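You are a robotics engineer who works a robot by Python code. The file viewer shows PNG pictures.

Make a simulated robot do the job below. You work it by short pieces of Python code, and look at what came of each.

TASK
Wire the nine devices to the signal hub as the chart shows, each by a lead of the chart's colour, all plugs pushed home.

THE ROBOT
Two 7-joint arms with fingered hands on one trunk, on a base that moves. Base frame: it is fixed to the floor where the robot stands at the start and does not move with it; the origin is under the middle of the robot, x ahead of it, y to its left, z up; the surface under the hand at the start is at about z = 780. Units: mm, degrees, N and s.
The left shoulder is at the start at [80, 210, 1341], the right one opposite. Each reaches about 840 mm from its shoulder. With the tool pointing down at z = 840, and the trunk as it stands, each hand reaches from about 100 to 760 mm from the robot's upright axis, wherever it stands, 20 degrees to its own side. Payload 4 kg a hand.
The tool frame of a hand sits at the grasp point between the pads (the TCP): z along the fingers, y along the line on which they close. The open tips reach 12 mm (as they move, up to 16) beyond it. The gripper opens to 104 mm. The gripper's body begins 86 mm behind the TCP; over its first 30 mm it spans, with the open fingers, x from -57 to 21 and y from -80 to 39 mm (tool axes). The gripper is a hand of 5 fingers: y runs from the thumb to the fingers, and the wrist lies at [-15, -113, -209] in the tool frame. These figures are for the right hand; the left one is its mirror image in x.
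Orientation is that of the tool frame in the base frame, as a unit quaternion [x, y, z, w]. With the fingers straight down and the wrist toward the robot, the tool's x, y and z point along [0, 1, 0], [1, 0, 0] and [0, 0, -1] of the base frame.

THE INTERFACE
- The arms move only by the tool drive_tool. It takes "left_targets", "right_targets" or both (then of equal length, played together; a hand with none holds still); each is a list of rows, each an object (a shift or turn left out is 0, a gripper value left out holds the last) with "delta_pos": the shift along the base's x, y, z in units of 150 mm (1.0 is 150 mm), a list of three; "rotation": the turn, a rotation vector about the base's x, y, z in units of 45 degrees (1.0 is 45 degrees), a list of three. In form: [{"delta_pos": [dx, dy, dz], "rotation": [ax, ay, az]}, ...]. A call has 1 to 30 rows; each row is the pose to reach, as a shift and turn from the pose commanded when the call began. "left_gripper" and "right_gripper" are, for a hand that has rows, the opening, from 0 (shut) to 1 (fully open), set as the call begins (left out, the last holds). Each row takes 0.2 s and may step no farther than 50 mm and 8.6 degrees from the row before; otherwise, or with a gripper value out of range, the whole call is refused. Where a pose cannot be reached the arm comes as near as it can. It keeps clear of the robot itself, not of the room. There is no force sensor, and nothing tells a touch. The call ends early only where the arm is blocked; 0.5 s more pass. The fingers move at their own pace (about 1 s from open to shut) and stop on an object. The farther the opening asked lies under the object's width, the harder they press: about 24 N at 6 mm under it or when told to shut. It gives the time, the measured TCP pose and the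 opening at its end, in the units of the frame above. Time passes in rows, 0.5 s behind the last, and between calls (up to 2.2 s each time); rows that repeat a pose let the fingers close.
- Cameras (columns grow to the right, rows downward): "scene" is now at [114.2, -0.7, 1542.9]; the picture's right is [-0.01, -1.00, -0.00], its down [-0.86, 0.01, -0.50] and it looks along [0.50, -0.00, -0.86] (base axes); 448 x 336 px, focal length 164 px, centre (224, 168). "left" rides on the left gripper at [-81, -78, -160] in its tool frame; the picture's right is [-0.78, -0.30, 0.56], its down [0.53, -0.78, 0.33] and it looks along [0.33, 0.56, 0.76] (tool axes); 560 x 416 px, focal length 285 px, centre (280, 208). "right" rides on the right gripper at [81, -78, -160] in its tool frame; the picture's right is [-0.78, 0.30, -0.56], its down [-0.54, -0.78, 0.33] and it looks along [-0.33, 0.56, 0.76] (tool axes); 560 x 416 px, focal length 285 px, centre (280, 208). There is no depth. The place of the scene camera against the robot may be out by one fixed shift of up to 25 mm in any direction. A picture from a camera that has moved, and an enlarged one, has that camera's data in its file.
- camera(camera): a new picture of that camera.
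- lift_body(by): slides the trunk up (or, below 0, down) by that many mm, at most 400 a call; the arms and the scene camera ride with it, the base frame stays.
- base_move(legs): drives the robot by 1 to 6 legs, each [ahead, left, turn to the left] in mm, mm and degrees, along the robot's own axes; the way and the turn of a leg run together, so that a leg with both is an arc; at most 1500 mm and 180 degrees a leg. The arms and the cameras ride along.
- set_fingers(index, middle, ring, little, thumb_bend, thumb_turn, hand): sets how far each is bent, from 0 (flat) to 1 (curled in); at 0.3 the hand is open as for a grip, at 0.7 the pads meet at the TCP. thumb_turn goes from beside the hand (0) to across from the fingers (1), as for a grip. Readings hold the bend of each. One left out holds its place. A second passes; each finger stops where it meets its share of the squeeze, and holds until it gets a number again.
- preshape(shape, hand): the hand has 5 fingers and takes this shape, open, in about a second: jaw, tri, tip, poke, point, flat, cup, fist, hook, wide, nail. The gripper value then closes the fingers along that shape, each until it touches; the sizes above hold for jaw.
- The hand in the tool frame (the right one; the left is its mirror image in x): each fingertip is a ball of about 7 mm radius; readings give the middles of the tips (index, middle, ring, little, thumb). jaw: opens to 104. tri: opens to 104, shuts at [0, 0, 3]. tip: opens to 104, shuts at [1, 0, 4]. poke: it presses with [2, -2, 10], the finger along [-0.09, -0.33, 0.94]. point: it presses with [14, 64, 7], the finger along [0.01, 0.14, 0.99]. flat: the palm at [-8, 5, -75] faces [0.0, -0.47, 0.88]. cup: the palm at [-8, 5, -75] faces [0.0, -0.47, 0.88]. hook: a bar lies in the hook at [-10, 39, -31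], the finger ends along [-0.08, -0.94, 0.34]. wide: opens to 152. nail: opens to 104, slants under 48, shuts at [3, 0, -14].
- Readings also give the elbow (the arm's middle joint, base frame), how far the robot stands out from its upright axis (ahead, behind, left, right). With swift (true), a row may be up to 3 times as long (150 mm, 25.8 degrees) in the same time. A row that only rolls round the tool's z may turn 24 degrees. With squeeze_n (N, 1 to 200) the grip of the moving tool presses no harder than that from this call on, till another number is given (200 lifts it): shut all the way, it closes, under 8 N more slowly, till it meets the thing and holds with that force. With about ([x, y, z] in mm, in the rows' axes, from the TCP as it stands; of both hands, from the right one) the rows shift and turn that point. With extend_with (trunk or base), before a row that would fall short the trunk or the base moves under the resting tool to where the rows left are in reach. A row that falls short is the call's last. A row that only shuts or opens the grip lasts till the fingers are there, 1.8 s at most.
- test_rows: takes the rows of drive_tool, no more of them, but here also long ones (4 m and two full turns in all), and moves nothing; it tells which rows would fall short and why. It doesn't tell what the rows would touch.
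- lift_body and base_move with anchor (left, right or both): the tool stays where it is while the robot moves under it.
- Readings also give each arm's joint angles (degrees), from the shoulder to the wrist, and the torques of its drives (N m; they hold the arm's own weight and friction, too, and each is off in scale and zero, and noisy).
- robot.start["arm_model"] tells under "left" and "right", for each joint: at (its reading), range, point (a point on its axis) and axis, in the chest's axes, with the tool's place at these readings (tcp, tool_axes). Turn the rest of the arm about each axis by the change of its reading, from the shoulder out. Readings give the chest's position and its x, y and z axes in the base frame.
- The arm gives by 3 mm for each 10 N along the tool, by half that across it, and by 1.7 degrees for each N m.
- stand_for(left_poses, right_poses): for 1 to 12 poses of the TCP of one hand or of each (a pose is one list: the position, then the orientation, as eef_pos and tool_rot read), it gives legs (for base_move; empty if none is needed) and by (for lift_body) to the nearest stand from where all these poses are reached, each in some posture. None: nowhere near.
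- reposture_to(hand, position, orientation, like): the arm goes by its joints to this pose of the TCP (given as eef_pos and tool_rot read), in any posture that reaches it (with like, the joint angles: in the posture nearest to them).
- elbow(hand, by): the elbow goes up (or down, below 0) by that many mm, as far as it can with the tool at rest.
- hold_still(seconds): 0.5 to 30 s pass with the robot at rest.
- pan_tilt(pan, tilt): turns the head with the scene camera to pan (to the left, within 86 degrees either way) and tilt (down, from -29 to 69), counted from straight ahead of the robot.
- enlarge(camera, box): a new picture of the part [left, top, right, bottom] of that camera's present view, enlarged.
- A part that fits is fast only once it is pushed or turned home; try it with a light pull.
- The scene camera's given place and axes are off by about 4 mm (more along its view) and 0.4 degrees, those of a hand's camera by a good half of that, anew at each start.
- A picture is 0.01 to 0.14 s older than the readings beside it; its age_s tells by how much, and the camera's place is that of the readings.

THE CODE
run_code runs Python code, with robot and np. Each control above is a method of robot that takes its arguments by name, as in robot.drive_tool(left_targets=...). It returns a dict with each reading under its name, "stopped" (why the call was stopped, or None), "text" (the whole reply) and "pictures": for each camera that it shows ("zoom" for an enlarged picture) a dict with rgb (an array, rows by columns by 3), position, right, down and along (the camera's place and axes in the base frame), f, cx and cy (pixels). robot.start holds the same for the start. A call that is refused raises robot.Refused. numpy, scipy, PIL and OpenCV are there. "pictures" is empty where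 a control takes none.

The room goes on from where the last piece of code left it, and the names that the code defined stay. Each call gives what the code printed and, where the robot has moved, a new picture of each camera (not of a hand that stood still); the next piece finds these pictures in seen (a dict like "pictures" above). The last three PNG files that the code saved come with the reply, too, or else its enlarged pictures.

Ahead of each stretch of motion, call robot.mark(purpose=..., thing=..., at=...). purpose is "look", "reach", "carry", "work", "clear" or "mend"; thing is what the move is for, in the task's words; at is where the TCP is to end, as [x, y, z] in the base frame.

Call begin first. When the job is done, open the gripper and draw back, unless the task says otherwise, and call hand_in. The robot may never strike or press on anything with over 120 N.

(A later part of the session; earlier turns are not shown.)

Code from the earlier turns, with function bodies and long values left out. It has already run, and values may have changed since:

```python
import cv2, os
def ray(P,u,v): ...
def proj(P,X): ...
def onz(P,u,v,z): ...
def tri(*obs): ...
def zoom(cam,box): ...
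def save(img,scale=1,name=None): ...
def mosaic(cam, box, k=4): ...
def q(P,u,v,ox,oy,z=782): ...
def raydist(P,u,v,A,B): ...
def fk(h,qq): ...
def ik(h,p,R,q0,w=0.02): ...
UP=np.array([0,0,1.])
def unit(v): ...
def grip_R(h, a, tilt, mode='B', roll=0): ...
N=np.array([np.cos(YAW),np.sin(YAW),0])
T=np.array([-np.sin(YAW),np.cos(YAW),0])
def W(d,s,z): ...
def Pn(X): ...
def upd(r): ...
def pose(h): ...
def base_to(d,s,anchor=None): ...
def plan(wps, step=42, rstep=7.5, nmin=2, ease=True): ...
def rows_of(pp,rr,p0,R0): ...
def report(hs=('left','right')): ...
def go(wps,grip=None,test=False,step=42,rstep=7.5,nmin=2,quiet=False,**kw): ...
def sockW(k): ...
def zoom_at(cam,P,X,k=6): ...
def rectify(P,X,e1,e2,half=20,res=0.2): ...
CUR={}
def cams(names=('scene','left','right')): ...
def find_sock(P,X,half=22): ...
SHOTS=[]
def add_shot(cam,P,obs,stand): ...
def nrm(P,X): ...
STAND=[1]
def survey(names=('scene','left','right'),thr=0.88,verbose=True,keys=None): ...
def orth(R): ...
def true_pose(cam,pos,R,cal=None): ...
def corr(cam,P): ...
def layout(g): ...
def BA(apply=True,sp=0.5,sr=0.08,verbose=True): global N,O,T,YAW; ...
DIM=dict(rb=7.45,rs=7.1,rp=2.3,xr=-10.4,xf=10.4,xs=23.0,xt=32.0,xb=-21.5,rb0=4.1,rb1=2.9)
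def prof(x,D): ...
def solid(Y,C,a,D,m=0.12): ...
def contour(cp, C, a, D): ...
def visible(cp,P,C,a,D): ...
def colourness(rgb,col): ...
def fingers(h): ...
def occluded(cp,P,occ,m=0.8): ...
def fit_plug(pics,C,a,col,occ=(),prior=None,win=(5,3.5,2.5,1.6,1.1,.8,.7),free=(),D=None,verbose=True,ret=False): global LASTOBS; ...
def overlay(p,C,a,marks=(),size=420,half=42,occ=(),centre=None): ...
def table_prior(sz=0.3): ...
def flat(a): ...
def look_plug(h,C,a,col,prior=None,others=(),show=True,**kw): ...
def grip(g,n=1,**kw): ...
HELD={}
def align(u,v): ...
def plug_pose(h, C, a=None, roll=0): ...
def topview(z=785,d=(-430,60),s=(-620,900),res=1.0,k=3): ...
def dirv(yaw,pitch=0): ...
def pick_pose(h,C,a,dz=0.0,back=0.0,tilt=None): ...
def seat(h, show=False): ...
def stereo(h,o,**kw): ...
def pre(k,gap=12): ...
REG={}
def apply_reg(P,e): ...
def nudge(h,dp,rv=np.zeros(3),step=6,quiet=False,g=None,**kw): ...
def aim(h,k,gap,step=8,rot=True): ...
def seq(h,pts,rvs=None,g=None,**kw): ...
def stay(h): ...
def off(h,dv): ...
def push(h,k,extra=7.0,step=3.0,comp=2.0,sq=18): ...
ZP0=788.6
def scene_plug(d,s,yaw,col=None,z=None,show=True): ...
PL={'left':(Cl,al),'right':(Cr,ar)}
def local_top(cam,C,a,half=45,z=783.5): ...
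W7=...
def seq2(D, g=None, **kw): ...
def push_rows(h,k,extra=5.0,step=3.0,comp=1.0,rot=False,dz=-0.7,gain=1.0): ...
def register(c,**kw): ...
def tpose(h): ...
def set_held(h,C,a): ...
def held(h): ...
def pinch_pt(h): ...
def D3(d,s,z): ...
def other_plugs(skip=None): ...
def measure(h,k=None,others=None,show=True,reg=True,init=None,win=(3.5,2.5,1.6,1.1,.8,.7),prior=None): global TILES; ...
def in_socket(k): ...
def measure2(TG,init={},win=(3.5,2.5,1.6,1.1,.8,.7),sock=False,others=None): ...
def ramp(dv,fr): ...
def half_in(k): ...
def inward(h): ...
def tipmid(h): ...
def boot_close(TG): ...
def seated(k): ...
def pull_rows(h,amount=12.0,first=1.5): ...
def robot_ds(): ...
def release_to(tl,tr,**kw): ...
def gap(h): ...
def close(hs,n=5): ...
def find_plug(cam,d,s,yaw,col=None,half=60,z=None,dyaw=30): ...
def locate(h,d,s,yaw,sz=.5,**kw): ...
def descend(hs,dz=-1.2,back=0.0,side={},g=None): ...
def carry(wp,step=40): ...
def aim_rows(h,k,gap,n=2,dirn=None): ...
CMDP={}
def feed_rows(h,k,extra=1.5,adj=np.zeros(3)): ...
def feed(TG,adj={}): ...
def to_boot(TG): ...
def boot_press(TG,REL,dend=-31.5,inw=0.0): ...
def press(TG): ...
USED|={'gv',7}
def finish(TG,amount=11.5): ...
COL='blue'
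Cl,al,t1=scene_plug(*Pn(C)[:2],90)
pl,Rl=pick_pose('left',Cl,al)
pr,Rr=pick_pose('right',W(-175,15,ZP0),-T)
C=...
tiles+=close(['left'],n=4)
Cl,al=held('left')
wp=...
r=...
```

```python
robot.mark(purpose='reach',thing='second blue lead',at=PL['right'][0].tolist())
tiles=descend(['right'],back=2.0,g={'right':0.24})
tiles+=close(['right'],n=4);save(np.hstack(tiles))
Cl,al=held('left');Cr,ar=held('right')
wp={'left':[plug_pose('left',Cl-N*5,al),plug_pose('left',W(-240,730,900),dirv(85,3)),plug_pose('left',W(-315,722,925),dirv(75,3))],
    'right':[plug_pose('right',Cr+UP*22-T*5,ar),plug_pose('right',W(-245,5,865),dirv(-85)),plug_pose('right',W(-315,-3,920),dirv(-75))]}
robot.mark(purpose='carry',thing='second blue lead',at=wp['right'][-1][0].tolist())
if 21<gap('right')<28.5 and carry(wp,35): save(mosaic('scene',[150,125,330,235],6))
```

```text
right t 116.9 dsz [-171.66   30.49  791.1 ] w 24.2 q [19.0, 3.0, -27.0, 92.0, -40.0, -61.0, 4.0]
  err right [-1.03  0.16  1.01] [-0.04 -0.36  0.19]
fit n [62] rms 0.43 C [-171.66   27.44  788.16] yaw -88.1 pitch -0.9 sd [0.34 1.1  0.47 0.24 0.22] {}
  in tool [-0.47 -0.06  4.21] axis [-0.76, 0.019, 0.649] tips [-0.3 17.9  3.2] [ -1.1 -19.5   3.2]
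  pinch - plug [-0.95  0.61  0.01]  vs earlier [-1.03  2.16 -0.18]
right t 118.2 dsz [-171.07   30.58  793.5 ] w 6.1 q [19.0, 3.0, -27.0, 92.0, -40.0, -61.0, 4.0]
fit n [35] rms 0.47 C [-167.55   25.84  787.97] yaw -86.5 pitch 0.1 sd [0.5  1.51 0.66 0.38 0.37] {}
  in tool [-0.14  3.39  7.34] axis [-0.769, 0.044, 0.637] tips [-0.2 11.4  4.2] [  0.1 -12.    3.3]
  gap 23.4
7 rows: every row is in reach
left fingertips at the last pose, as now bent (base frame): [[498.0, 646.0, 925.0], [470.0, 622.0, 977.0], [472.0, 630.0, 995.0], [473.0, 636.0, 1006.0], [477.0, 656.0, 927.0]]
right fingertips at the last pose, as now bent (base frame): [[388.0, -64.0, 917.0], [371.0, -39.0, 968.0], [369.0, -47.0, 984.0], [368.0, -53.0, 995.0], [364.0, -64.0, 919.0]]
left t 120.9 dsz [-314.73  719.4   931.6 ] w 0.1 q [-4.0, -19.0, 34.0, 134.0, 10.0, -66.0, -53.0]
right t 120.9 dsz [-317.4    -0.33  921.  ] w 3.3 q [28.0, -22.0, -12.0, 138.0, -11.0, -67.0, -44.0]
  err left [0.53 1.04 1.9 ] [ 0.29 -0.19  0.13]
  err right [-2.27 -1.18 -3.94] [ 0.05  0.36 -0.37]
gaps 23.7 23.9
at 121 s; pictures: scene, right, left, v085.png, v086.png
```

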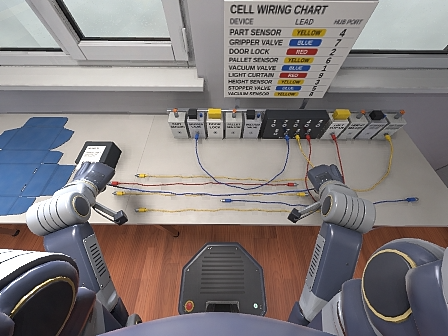

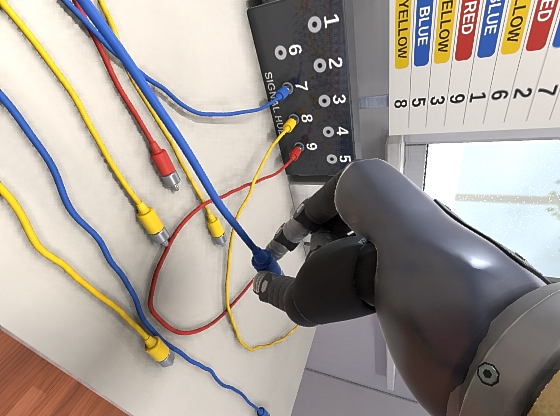

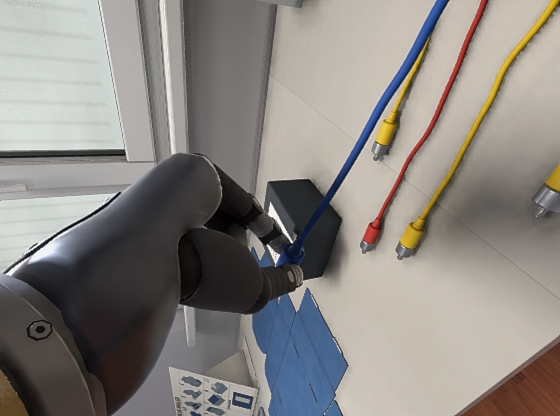

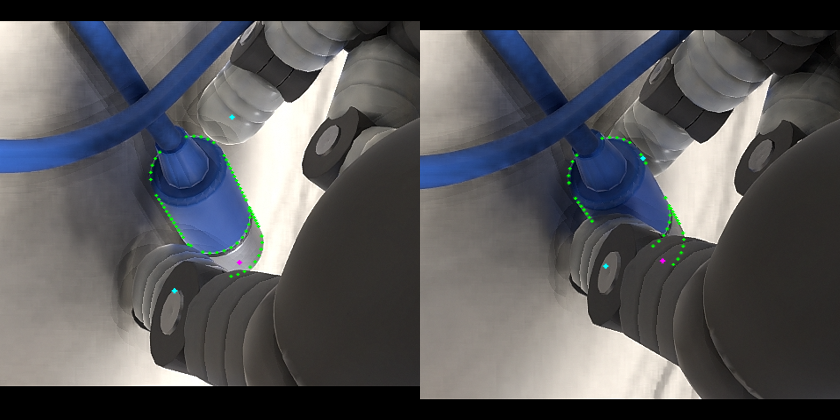

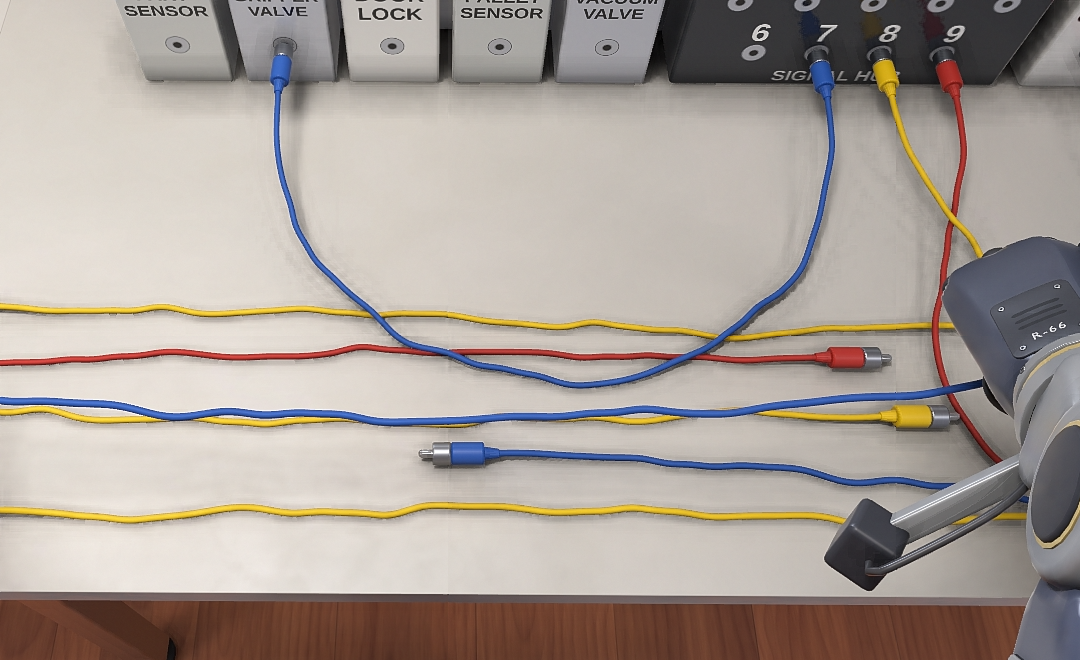

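```python
TG={'left':5,'right':'sv'}
robot.mark(purpose='carry',thing='second blue lead',at=(sockW(5)-N*48).tolist())
r=base_to(-660,-150);STAND[0]+=1
Cl,al=held('left');Cr,ar=held('right');print(Pn(Cl),Pn(Cr))
wp={'left':[plug_pose('left',W(-235,190,1000),dirv(45,8)),plug_pose('left',W(-180,-50,1050),dirv(5,12)),plug_pose('left',W(-100,-98,935),dirv(0,6)),plug_pose('left',pre(5,13))],
    'right':[plug_pose('right',W(-235,-450,1000),dirv(-45,8)),plug_pose('right',W(-180,-375,1040),dirv(-5,12)),plug_pose('right',W(-100,-363,900),dirv(0,6)),plug_pose('right',pre('sv',13))]}
if carry(wp):
    measure2(TG,win=W7);save(topview())
```

```text
base [-659.7  -153.49] -9.0
[-310.62  242.42  926.01] [-321.55 -483.57  915.46]
19 rows: every row is in reach
left fingertips at the last pose, as now bent (base frame): [[627.0, -217.0, 877.0], [598.0, -195.0, 932.0], [608.0, -195.0, 947.0], [614.0, -194.0, 958.0], [630.0, -193.0, 879.0]]
right fingertips at the last pose, as now bent (base frame): [[591.0, -450.0, 828.0], [560.0, -459.0, 882.0], [568.0, -462.0, 898.0], [574.0, -464.0, 909.0], [586.0, -474.0, 830.0]]
left t 129.2 dsz [ -48.42 -105.16  880.7 ] w 0.2 q [-20.0, 32.0, 21.0, 76.0, 28.0, -74.0, -104.0]
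right t 129.2 dsz [ -47.75 -364.92  831.4 ] w 4.2 q [21.0, 30.0, -11.0, 68.0, 50.0, -73.0, -116.0]
  err left [-0.09 -4.47 -0.54] [ 0.01 -0.04 -0.09]
  err right [ 1.   -3.24  0.14] [-0.16 -0.3   0.3 ]
gaps 22.9 22.5
fit n [30, 57] rms 0.40 C [ -43.65 -105.7   874.7 ] yaw 1.3 pitch 1.9 sd [0.09 0.08 0.06 0.2  0.09] {}
  in tool [-1.41 -0.24  6.92] [0.816, -0.026, 0.577]
   left 5 TIP [-11.68  -4.95  -0.6 ]  body [-43.65  -5.7   -1.66]  pinch [-44.41  -4.94   1.68]
fit n [34, 48] rms 0.42 C [ -43.5  -365.01  826.3 ] yaw -1.5 pitch 1.9 sd [0.08 0.08 0.08 0.15 0.11] {}
  in tool [0.4  0.43 6.78] [-0.819, 0.012, 0.574]
   right sv TIP [-11.53  -3.32   1.05]  body [-43.5   -2.45  -0.02]  pinch [-45.02  -3.81   2.6 ]
at 129 s; pictures: scene, right, left, v087.png, v088.png
```

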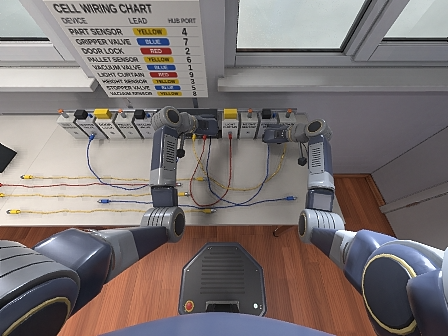

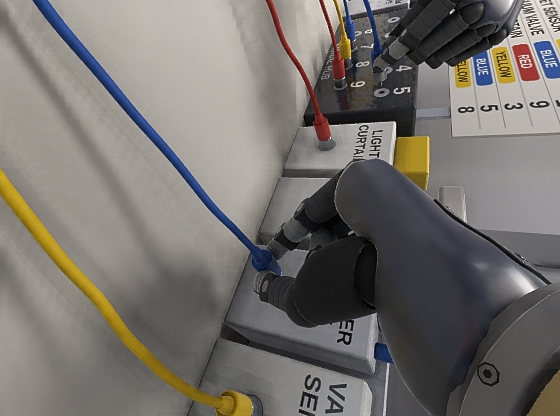

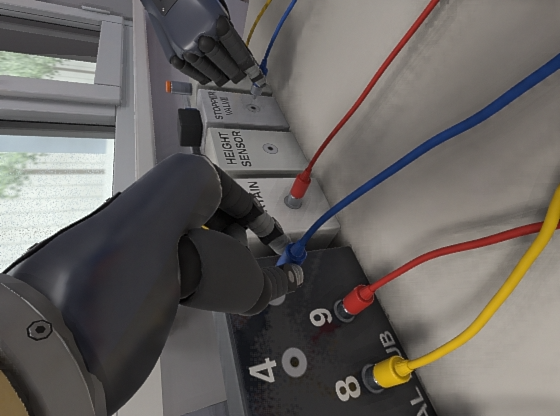

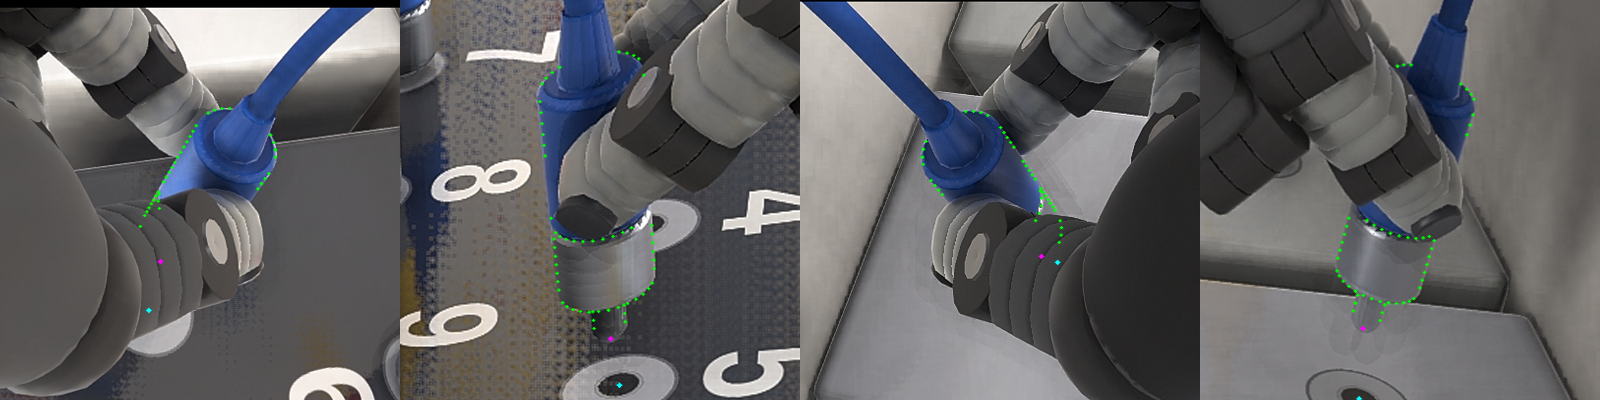

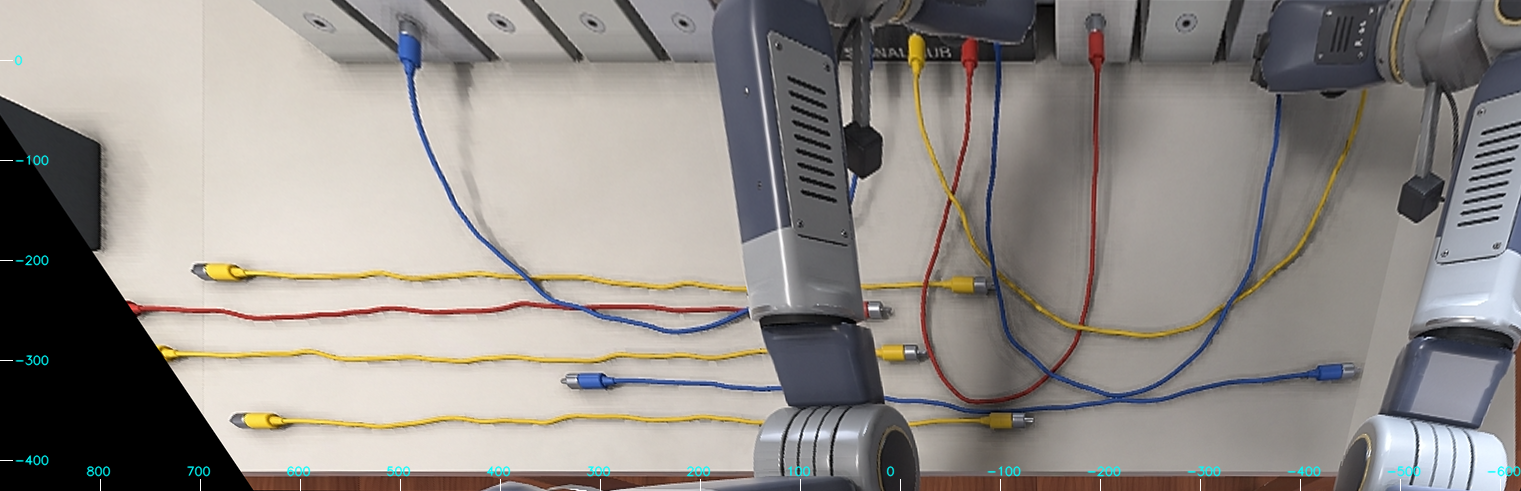

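```python
def feed_rows(h,k,extra=7.5,adj=np.zeros(3)):
    C,a=held(h);tip=C+a*(DIM['xt']-2.4)+N*2.4;e=sockW(k)-tip+adj;gp=e@N;lat=e-N*gp;depth=gp+5.5+extra
    st=(a-N*(a@N))*29*0.8+inward(h)*(-1.0)+UP*(-0.4)
    xs=np.r_[np.arange(gp+0.5,3,-3.2)[::-1],gp+3,gp+6,gp+9.5,depth] if gp>2.5 else np.array([gp+1,gp+3.5,gp+6.5,gp+9.5,depth])
    pts=([lat] if np.linalg.norm(lat)>0.8 else [])+[lat+N*x+st*np.clip((x-gp-2.5)/(depth-gp-4.5),0,1) for x in xs]
    CMDP[h]=pinch_pt(h)+pts[-1]
    return pts,None
def feed(TG,adj={}):
    seq2({h:feed_rows(h,k,adj=adj.get(h,np.zeros(3))) for h,k in TG.items()})
    measure2(TG,init={h:(sockW(k)-N*27-UP*1.2,dirv(0,2)) for h,k in TG.items()},win=W7)
    ok=True
    for h,k in TG.items():
        C,a=held(h);e=Pn(C+a*32)-Pn(sockW(k));ok&=(e[0]>3.9 and abs(e[1])<2.5 and abs(e[2])<1.5)
    return ok
def aim2(TG,gp=3.5):
    seq2({h:aim_rows(h,k,gp) for h,k in TG.items()});measure2(TG)
    return all(np.linalg.norm((Pn(held(h)[0]+held(h)[1]*32)-Pn(sockW(k)))[1:])<3.2 for h,k in TG.items())
robot.mark(purpose='work',thing='blue lead plugs into hub port 5 and stopper valve',at=(sockW(5)-N*24+UP*4).tolist())
ok=aim2(TG) and feed(TG);print(ok)
```

```text
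left t 130.1 asked [8.36 5.77 1.76] moved [8.04 7.78 2.5 ] tq [-1.23, 9.5, -1.11, 8.32, 0.46, 0.38, 0.29] [-0.8, 13.0, 4.6] [0.9, -10.2, 3.5]
right t 130.1 asked [8.2  2.35 0.15] moved [8.03 3.12 1.7 ] tq [0.56, 16.43, 1.46, 6.57, 0.81, 0.2, 0.13] [1.6, 11.0, 5.4] [-0.3, -11.5, 3.3]
fit n [31, 66] rms 0.39 C [-35.44 -99.17 876.32] yaw -1.7 pitch 0.6 sd [0.08 0.08 0.05 0.18 0.09] {}
  in tool [-0.85  2.48  7.94] [0.824, 0.006, 0.567]
   left 5 TIP [-3.46 -0.14  0.28]  body [-35.44   0.83  -0.03]  pinch [-37.04   4.34   3.85]
fit n [34, 45] rms 0.40 C [ -35.48 -361.6   826.88] yaw 1.0 pitch -0.5 sd [0.08 0.09 0.08 0.15 0.12] {}
  in tool [0.13 0.05 7.7 ] [-0.818, 0.035, 0.574]
   right sv TIP [-3.49  1.54  0.29]  body [-35.48   0.96   0.56]  pinch [-37.61  -0.05   3.85]
left t 131.8 asked [16.46  0.37 -0.43] moved [12.39 -0.37  0.1 ] tq [0.79, 12.2, -0.7, 8.84, 0.27, 2.33, -0.02] [-2.0, 11.8, 4.9] [-1.3, -10.1, 4.8]
right t 131.8 asked [16.49 -2.08 -0.91] moved [11.66  1.14 -1.5 ] tq [0.04, 20.86, 2.88, 6.69, 0.86, 1.45, -0.32] [1.6, 10.9, 4.8] [1.5, -12.1, 2.9]
fit n [31, 54] rms 0.44 C [ -26.79 -100.2   876.03] yaw -0.8 pitch 0.6 sd [0.1  0.08 0.06 0.22 0.09] {}
  in tool [-3.49  3.29  7.48] [0.825, -0.019, 0.564]
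   left 5 TIP [ 5.2  -0.62  0.02]  body [-26.79  -0.2   -0.33]  pinch [-25.9    4.05   4.7 ]
fit n [36, 41] rms 0.47 C [ -27.79 -362.5   825.47] yaw -0.6 pitch 1.7 sd [0.1  0.08 0.07 0.16 0.11] {}
  in tool [ 3.41 -1.95  5.42] [-0.841, 0.003, 0.54]
   right sv TIP [ 4.19 -0.26  0.11]  body [-27.79   0.06  -0.85]  pinch [-25.89   0.98   2.41]
True
at 132 s; pictures: scene, right, left, v089.png, v090.png
```

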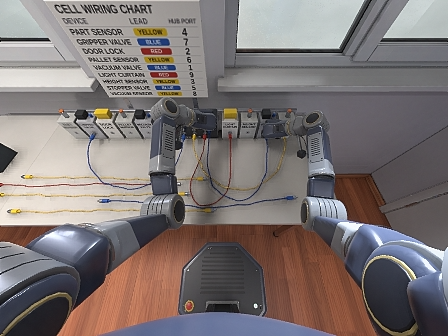

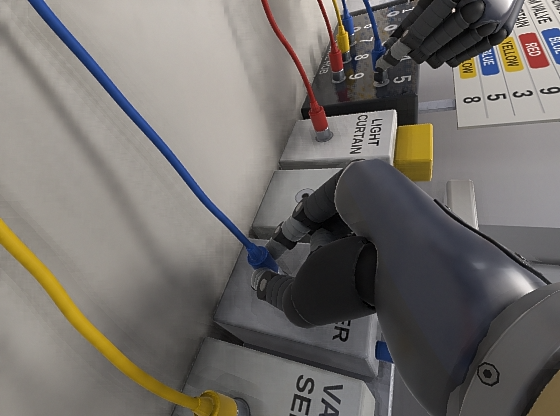

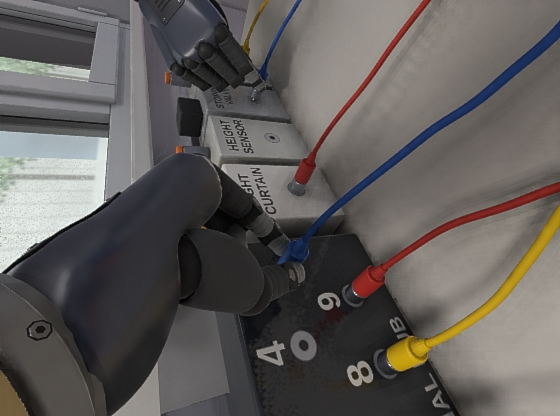

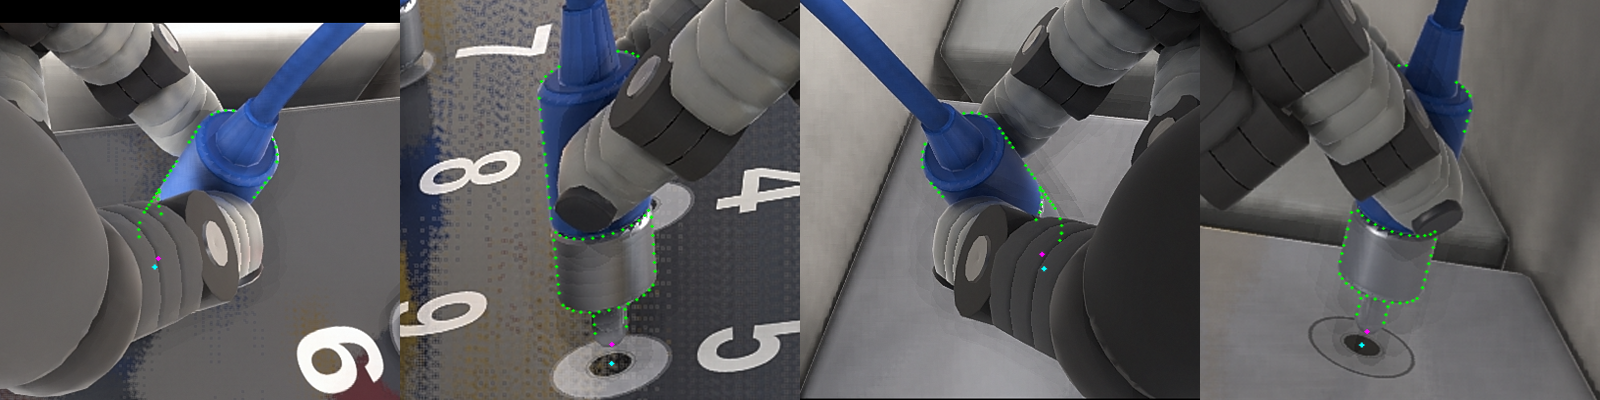

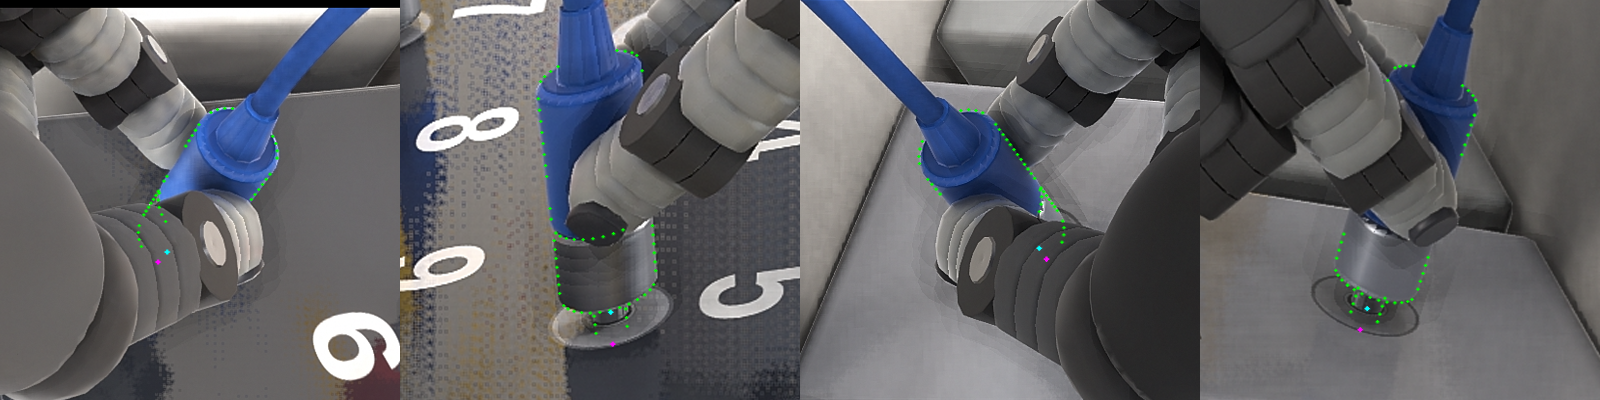

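```python
def hanging(TG):
    return all(-29.0<(held(h)[0]-sockW(k))@N<-21 and abs((held(h)[0]-sockW(k))@UP)<5.5 for h,k in TG.items())
def near_home(TG): return all((held(h)[0]-sockW(k))@N>-24.6 for h,k in TG.items())
def seat_home(TG):
    USED.update(TG.values())
    to_boot(TG)
    if not hanging(TG): print('not hanging');return False
    press(TG)
    if not near_home(TG): print('not home');return False
    return finish(TG)
print(seat_home(TG))
```

```text
left t 133.8 asked [-25.72  -4.71  -6.62] moved [-20.99  -1.63  -7.4 ] tq [-0.43, 9.41, -0.85, 8.22, 0.49, 0.29, 0.27] [-0.8, 18.6, 3.5] [-0.2, -19.1, 3.2]
right t 133.8 asked [-25.18   2.13  -6.14] moved [-20.09   1.14  -6.4 ] tq [0.18, 16.9, 1.55, 6.31, 0.76, 0.26, 0.06] [-0.1, 18.9, 4.4] [0.2, -19.4, 3.2]
fit n [17, 61] rms 0.55 C [-25.83 -99.16 875.27] yaw -0.7 pitch 4.3 sd [0.11 0.1  0.06 0.19 0.11] {}
  in tool [17.55 -0.73 14.11] [0.857, -0.015, 0.514]
   left 5 TIP [6.08 0.43 1.3 ]  body [-25.83   0.84  -1.08]  pinch [-46.09   1.66  -2.79]
fit n [21, 53] rms 0.43 C [ -27.75 -361.32  824.16] yaw -1.4 pitch 4.3 sd [0.09 0.11 0.09 0.18 0.15] {}
  in tool [-16.24  -1.49  12.44] [-0.864, -0.01, 0.504]
   right sv TIP [4.15 0.43 0.25]  body [-27.75   1.23  -2.16]  pinch [-46.02   2.    -4.25]
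left t 135.0 asked [ 1.32 -0.59 -0.01] moved [ 0.71 -2.02  1.8 ] tq [-0.23, 9.14, -1.09, 7.7, 0.34, 0.54, 0.2] [-1.2, 5.3, 4.1] [0.3, -10.8, 2.8]
right t 135.0 asked [-0.68 -0.29  0.36] moved [-0.89 -0.84  0.6 ] tq [0.81, 15.89, 1.89, 6.73, 0.63, 0.35, 0.04] [0.4, 4.9, 3.8] [0.9, -10.8, 3.3]
left t 136.6 asked [13.28 -2.3   2.8 ] moved [ 4.91 -3.11  2.2 ] tq [0.99, 12.96, -0.18, 9.87, 0.16, 3.59, -0.3] [-1.8, 2.8, 4.1] [-2.7, -10.4, 2.7]
right t 136.6 asked [15.19 -0.34  3.89] moved [ 7.35 -1.12  4.  ] tq [0.46, 26.09, 3.0, 8.77, 0.98, 2.99, -0.71] [3.0, 4.4, 4.4] [4.2, -10.8, 3.6]
fit n [0, 67] rms 0.43 C [ -26.97 -100.92  873.05] yaw 1.7 pitch 6.4 sd [0.58 0.8  0.14 0.5  0.14] {}
  in tool [ 7.78 -4.54 15.34] [0.878, -0.059, 0.474]
   left 5 TIP [4.81 0.03 0.28]  body [-26.97  -0.92  -3.3 ]  pinch [-40.05  -4.09   1.72]
fit n [6, 59] rms 0.30 C [ -26.6  -363.31  823.63] yaw 1.2 pitch 5.3 sd [0.09 0.14 0.08 0.21 0.15] {}
  in tool [-8.86 -1.63 13.68] [-0.877, 0.035, 0.48]
   right sv TIP [ 5.26 -0.06  0.25]  body [-26.6   -0.76  -2.69]  pinch [-39.46   0.03   0.56]
not home
False
at 137 s; pictures: scene, right, left, v091.png, v092.png
```

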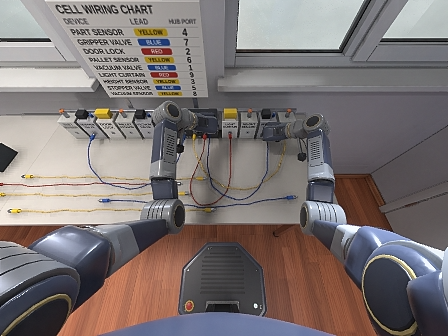

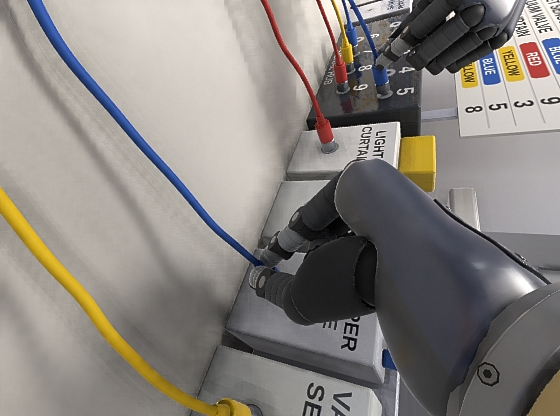

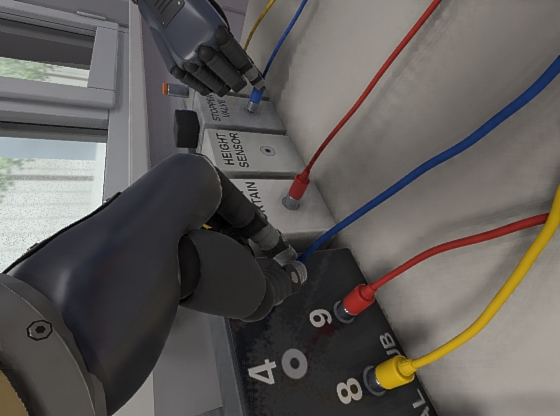

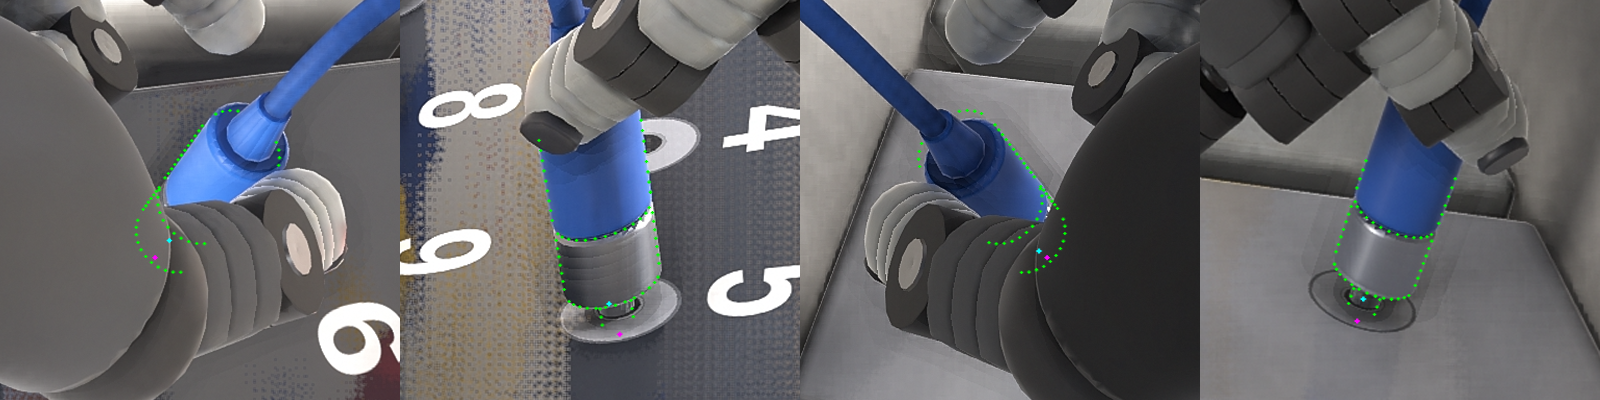

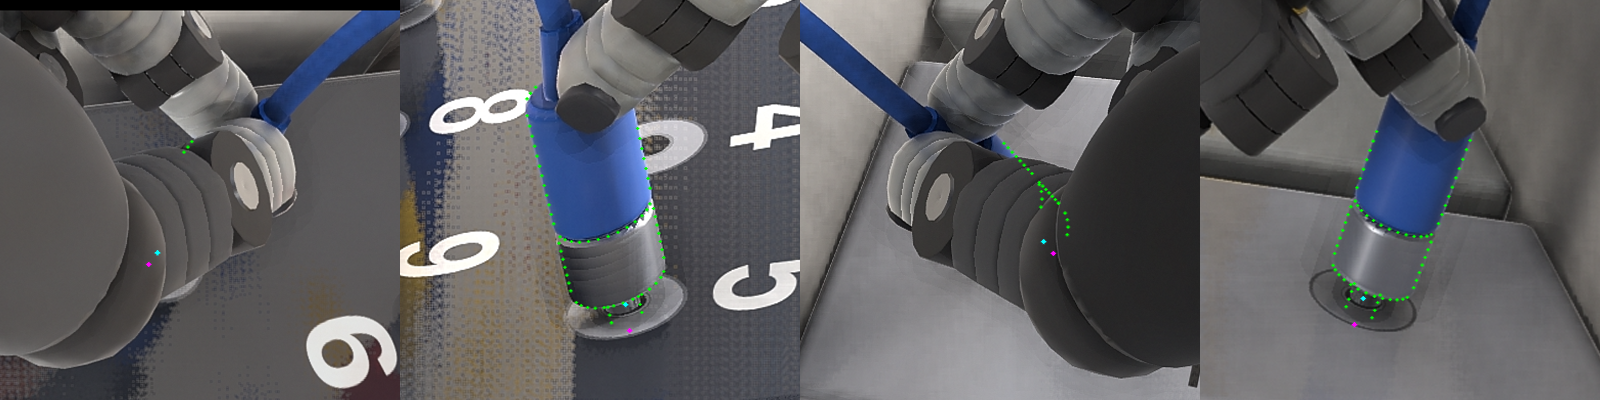

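```python
def fit_score(ps,C,a):
    s=0
    for p,(tg,nn,ok,sc,K) in zip(ps,LASTOBS):
        e=((proj(p,contour(p['position'],C,a,DIM)[0])-tg)*nn).sum(1)[ok]/sc;s+=np.exp(-(e/0.35)**2/2).sum()
    return s
def measure(h,k=None,others=None,show=True,reg=True,init=None,win=(3.5,2.5,1.6,1.1,.8,.7),prior=None):
    others=others or [('left' if h=='right' else 'right')]
    cs=[h]+list(others)
    if reg:
        for c in cs: register(c)
    C,a=init or held(h);occ=fingers(h)+other_plugs(k)
    ps=[apply_reg(corr(c,zoom_at(c,CUR[c],C+a*8,4 if c==h else (5 if np.linalg.norm(C-CUR[c]['position'])<380 else 6))),REG[c]) for c in cs];ps=[p for p in ps if p is not None]
    best=None;tip=C+a*30
    for dz,ds,w in((0,0,win),(-2,0,(2.5,1.9,1.6,1.1,.8,.7)),(1.5,0,(2.5,1.9,1.6,1.1,.8,.7)),(None,0,(1.9,1.6,1.1,.8,.7)),(None,1.3,(1.9,1.6,1.1,.8,.7)),(None,-1.3,(1.9,1.6,1.1,.8,.7))):
        if dz is None: C0=best[1]+T*ds;a0=unit(best[1]+best[2]*30-C0)
        else: C0=C+UP*dz;a0=unit(tip-C0)
        C1,a1=fit_plug(ps,C0,a0,COL,occ=occ,win=w,prior=prior,verbose=False);s=fit_score(ps,C1,a1)
        if best is None or s>best[0]: best=(s,C1,a1,[int(o[2].sum()) for o in LASTOBS])
    s,C,a,n=best;set_held(h,C,a);tip=C+a*DIM['xt']
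    print(f'  {h} {k} score {s:.0f}/{n} yaw {np.degrees(np.arctan2(a@T,a@N)):.1f} pitch {np.degrees(np.arcsin(a[2])):.1f} in tool',HELD[h][0],end=' ')
    if k is not None: print('TIP',Pn(tip)-Pn(sockW(k)),'body',Pn(C)-Pn(sockW(k)),'pinch',Pn(pinch_pt(h))-Pn(sockW(k)))
    else: print()
    tl=[overlay(p,C,a,marks=[sockW(k)] if k is not None else [],occ=occ,size=400,half=36,centre=C+a*8) for p in ps]
    global TILES;TILES=tl
    if show: save(np.hstack(tl))
    return C,a
import time;t0=time.time();x=BA();print(len(SHOTS),time.time()-t0)
robot.mark(purpose='mend',thing='blue lead plugs in hub port 5 and stopper valve',at=(sockW(5)-N*48).tolist())
dl=D3(-14.8,2.0,-7.0);dr=D3(-14.8,0,-6.0)
r=seq2({'left':([D3(-7,0,0),dl*.8,dl],None),'right':([D3(-7,0,0),dr*.8,dr],None)},g=0.2,squeeze_n=10)
def half_in(k): return (sockW(k)-N*27-UP*2.5,dirv(0,4.5))
measure2(TG,init={h:half_in(k) for h,k in TG.items()},sock=True)
```

```text
rms 0.47268199913107034 max 3.241565277332287
panel [-0.63  0.8   0.3   2.03  2.04  6.04 -1.5   0.02 -1.46] 
   sd [0.23 0.22 0.02 0.48 0.48 0.48 0.07 0.03 0.09]
left [ 0.16  1.13  0.96  0.17  0.04 -0.04] [0.44 0.27 0.36 0.03 0.03 0.03]
right [ 0.56 -2.07 -0.6   0.22  0.15 -0.05] [0.42 0.29 0.36 0.03 0.03 0.03]
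scene [ 2.66 -3.7  10.47  0.13  0.04 -0.37] [0.61 1.75 0.77 0.12 0.04 0.04]
  left 3 6 [ 0.1  -0.06 -0.2   0.04  0.01  0.06]
  right 3 4 [-0.33  0.16 -0.2   0.02  0.03  0.05]
  left 3 6 [ 0.49  0.3   0.6  -0.12 -0.03  0.08]
  right 3 4 [ 0.12  1.45  0.34 -0.05 -0.02  0.02]
  left 4 3 [ 0.6  -1.1  -0.03  0.03 -0.04  0.02]
  right 4 2 [ 0.37 -0.32  0.42  0.03 -0.05 -0.07]
  left 4 3 [ 0.34  0.33 -0.13  0.1  -0.01  0.03]
  right 4 2 [ 0.07  0.16  0.19  0.01 -0.02 -0.07]
  left 4 2 [-0.4   0.81  0.38  0.04  0.01 -0.08]
  right 4 2 [ 0.08 -0.03  0.19  0.06 -0.02 -0.02]
  left 4 2 [-0.01 -0.02  0.3   0.01 -0.02 -0.02]
  left 4 2 [ 0.2  -0.6   0.73 -0.01 -0.06 -0.03]
83 4.5230700969696045
left t 137.7 asked [-14.8   2.   -7. ] moved [-5.66  2.69 -7.7 ] tq [-0.38, 9.38, -1.04, 7.62, 0.51, 0.35, 0.23] [0.3, 18.1, 3.9] [0.2, -19.2, 2.5]
right t 137.7 asked [-14.8   0.   -6. ] moved [-6.43 -0.26 -6.5 ] tq [-0.11, 15.98, 0.91, 6.01, 0.79, 0.35, -0.03] [0.4, 16.6, 3.8] [0.0, -18.8, 2.7]
  left 5 score 70/[20, 59] yaw -0.3 pitch 5.0 in tool [18.85 -2.01 11.21] TIP [ 4.99 -0.25  0.33] body [-26.89  -0.11  -2.44] pinch [-46.58  -0.66  -7.23]
  right sv score 75/[26, 54] yaw 1.2 pitch 3.9 in tool [-17.73  -0.87  11.66] TIP [ 5.38  0.21 -0.06] body [-26.54  -0.48  -2.25] pinch [-45.59  -0.31  -5.87]
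at 138 s; pictures: scene, right, left, v093.png
```

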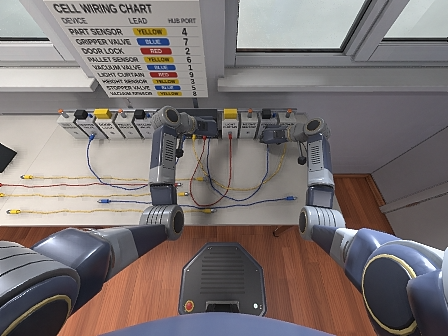

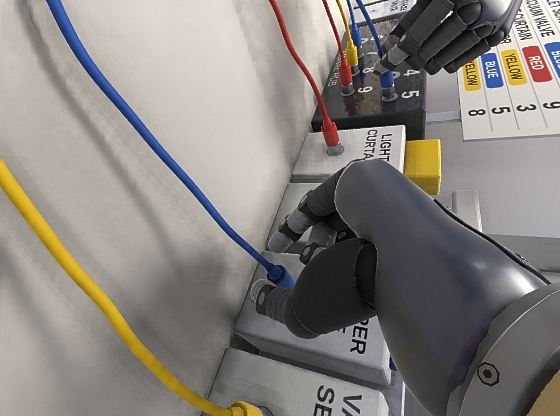

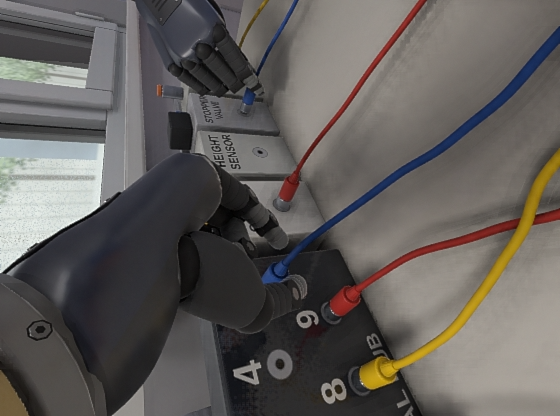

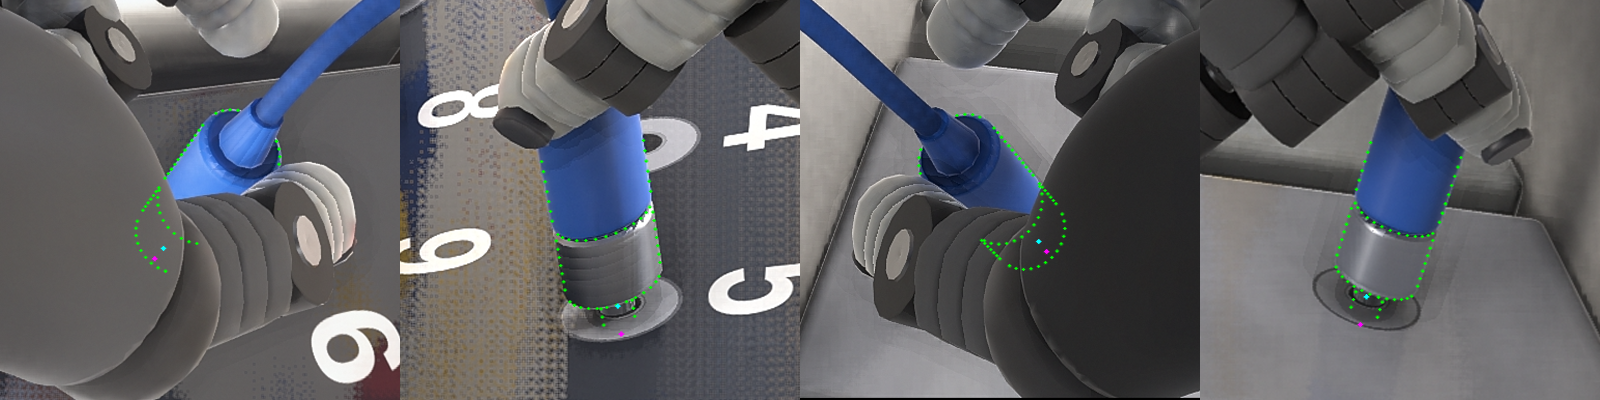

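```python
def boot_close(TG,under=1.8):
    D={};REL={};DROOP={}
    for h,k in TG.items():
        C,a=held(h);b=C-a*19;tg=b-UP*under;dv=tg-pinch_pt(h);e=b-sockW(k);lift=-(e-N*(e@N))+UP*0.6
        D[h]=([dv,dv,dv,dv+lift*.5,dv+lift],None);REL[h]=tg+lift-sockW(k)
    seq2(D,g=0,squeeze_n=10)
    measure2(TG,init={h:(sockW(k)-N*27-UP*.5,dirv(0,1)) for h,k in TG.items()},sock=True)
    return REL
REL=boot_close(TG)
```

```text
left t 139.2 asked [0.77 0.66 6.03] moved [-0.4  -0.06  6.  ] tq [-0.7, 10.0, -1.12, 8.39, 0.54, 0.45, 0.21] [-1.9, 9.6, 4.2] [0.0, -7.5, 2.8]
right t 139.2 asked [0.1  0.31 4.67] moved [-1.38 -0.21  4.2 ] tq [0.34, 15.68, 1.64, 6.75, 0.89, 0.09, 0.1] [6.9, 4.2, 5.2] [1.1, -9.5, 2.8]
  left 5 score 64/[5, 67] yaw 2.7 pitch 1.8 in tool [16.69 -0.79 15.61] TIP [ 5.45  0.14 -0.05] body [-26.5   -1.38  -1.03] pinch [-46.93  -0.7   -0.99]
  right sv score 76/[12, 72] yaw 0.3 pitch 0.8 in tool [-17.63  -0.57  14.47] TIP [ 5.6  -0.2   0.05] body [-26.4   -0.39  -0.4 ] pinch [-46.98  -0.52  -1.67]
at 139 s; pictures: scene, right, left, v094.png
```

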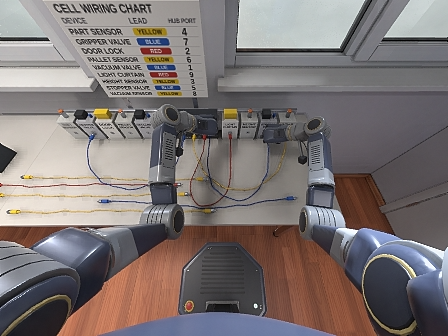

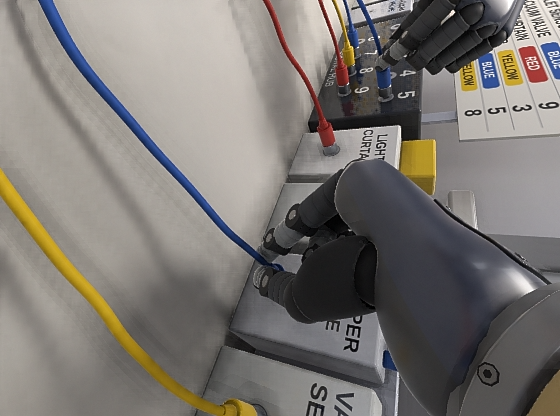

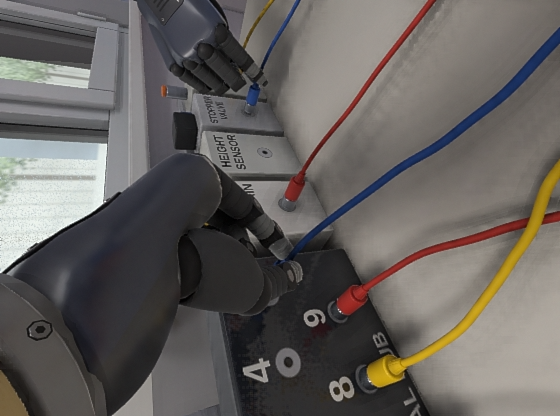

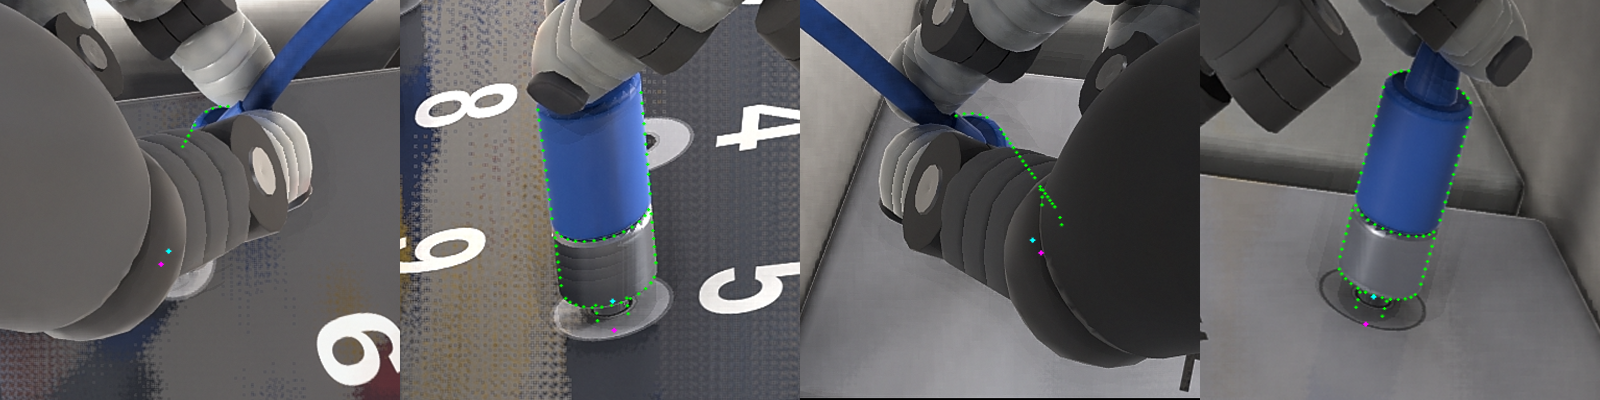

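```python
def boot_press(TG,dend=-31.0):
    D={}
    for h,k in TG.items():
        e=held(h)[0]-sockW(k);lat=-(e@T)*T*1.0-(e@UP)*UP*1.4+UP*0.3;ax=dend-(pinch_pt(h)-sockW(k))@N
        D[h]=([N*ax*f+lat for f in(.1,.35,.6,.82,1)],None)
    seq2(D)
    measure2(TG,init={h:(sockW(k)-N*24,N) for h,k in TG.items()},sock=True,win=W7)
robot.mark(purpose='work',thing='blue lead plugs into hub port 5 and stopper valve',at=(sockW(5)-N*40).tolist())
boot_press(TG)
```

```text
left t 140.7 asked [15.93  1.38  1.74] moved [9.94 1.8  5.2 ] tq [0.57, 12.41, -0.31, 9.47, 0.36, 3.01, -0.14] [-0.4, 8.1, 3.9] [-3.3, -8.1, 3.2]
right t 140.7 asked [15.98  0.39  0.86] moved [6.06 0.71 1.2 ] tq [0.77, 26.71, 3.21, 8.91, 1.27, 3.07, -0.88] [2.1, 4.0, 3.5] [0.8, -10.8, 4.0]
  left 5 score 59/[0, 66] yaw 1.9 pitch 0.4 in tool [ 9.79 -0.09 16.24] TIP [9.29 0.18 0.08] body [-22.69  -0.9   -0.13] pinch [-37.79   0.48   4.5 ]
  right sv score 61/[6, 60] yaw -0.9 pitch -0.8 in tool [-15.94  -0.5   13.22] TIP [ 9.57 -0.16 -0.16] body [-22.43   0.34   0.28] pinch [-40.92   0.05  -0.76]
at 141 s; pictures: scene, right, left, v095.png
```

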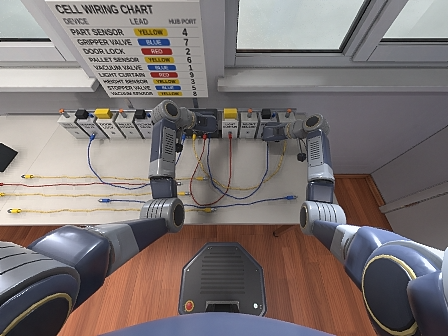

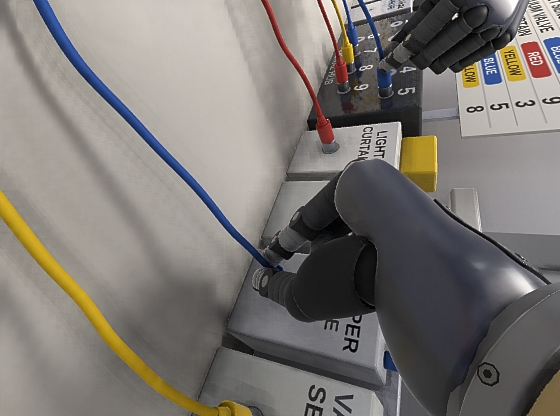

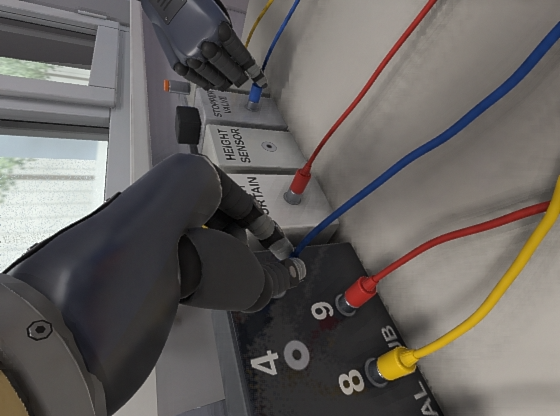

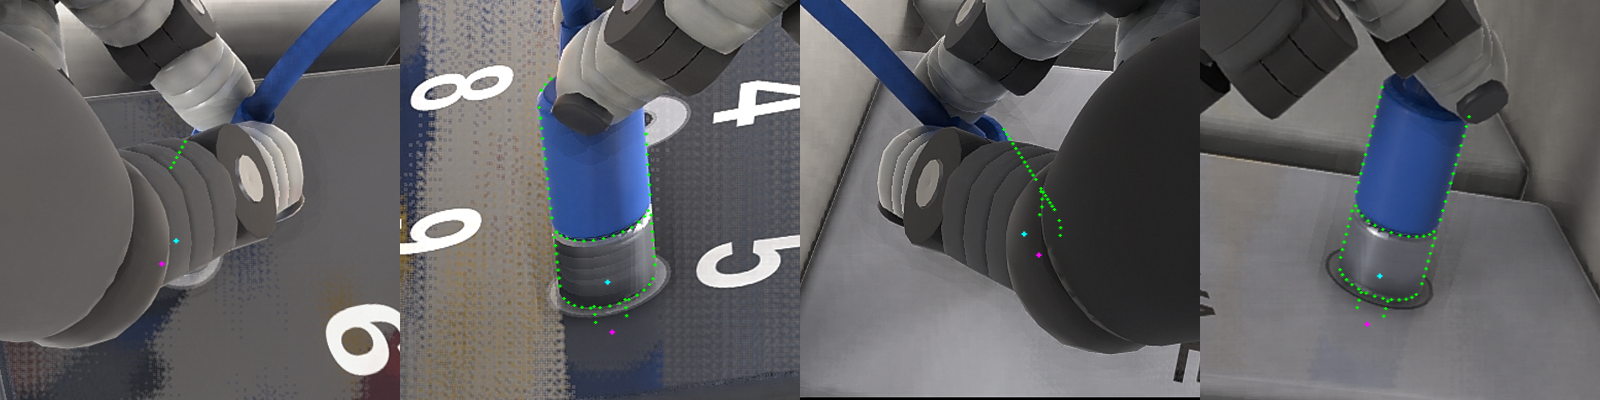

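```python
def finish(TG,dend=-31.0):
    D={}
    for h,k in TG.items():
        e=held(h)[0]-sockW(k);d=e@N;lat=-(e-N*d)*1.2;o=inward(h)*0.6
        amount=dend-(pinch_pt(h)-sockW(k))@N+4.5
        first=[lat+N*1.5,lat+N*3] if d<-22.9 else ([lat+N*0.8] if d<-22.6 else [])
        D[h]=(first+[lat-N*amount*.35,lat-N*amount*.7+o,lat-N*amount+o],None)
    seq2(D)
    measure2(TG,init={h:seated(k) for h,k in TG.items()},sock=True)
    return all((held(h)[0]-sockW(k))@N>-23.1 for h,k in TG.items())
print(finish(TG));save(topview())
```

```text
left t 142.0 asked [-11.29   0.48   0.15] moved [-4.21  1.08 -3.5 ] tq [-1.08, 8.02, -1.22, 7.99, 0.39, -0.47, 0.41] [-0.9, 9.1, 3.3] [0.0, -6.7, 2.9]
right t 142.0 asked [-14.42   0.2   -0.33] moved [-2.31  0.56 -0.3 ] tq [1.21, 14.7, 1.9, 7.12, 0.68, -0.18, 0.18] [1.9, 4.9, 5.2] [-0.3, -9.8, 3.7]
  left 5 score 60/[1, 65] yaw 0.8 pitch 1.7 in tool [15.03 -0.24 15.61] TIP [ 9.8   0.13 -0.03] body [-22.18  -0.31  -0.96] pinch [-41.25   0.89  -0.04]
  right sv score 60/[8, 59] yaw 1.9 pitch 0.1 in tool [-18.23  -2.65  15.39] TIP [10.01  0.07 -0.12] body [-21.97  -0.96  -0.15] pinch [-43.54   0.93  -1.04]
True
at 142 s; pictures: scene, left, v096.png, v097.png
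```

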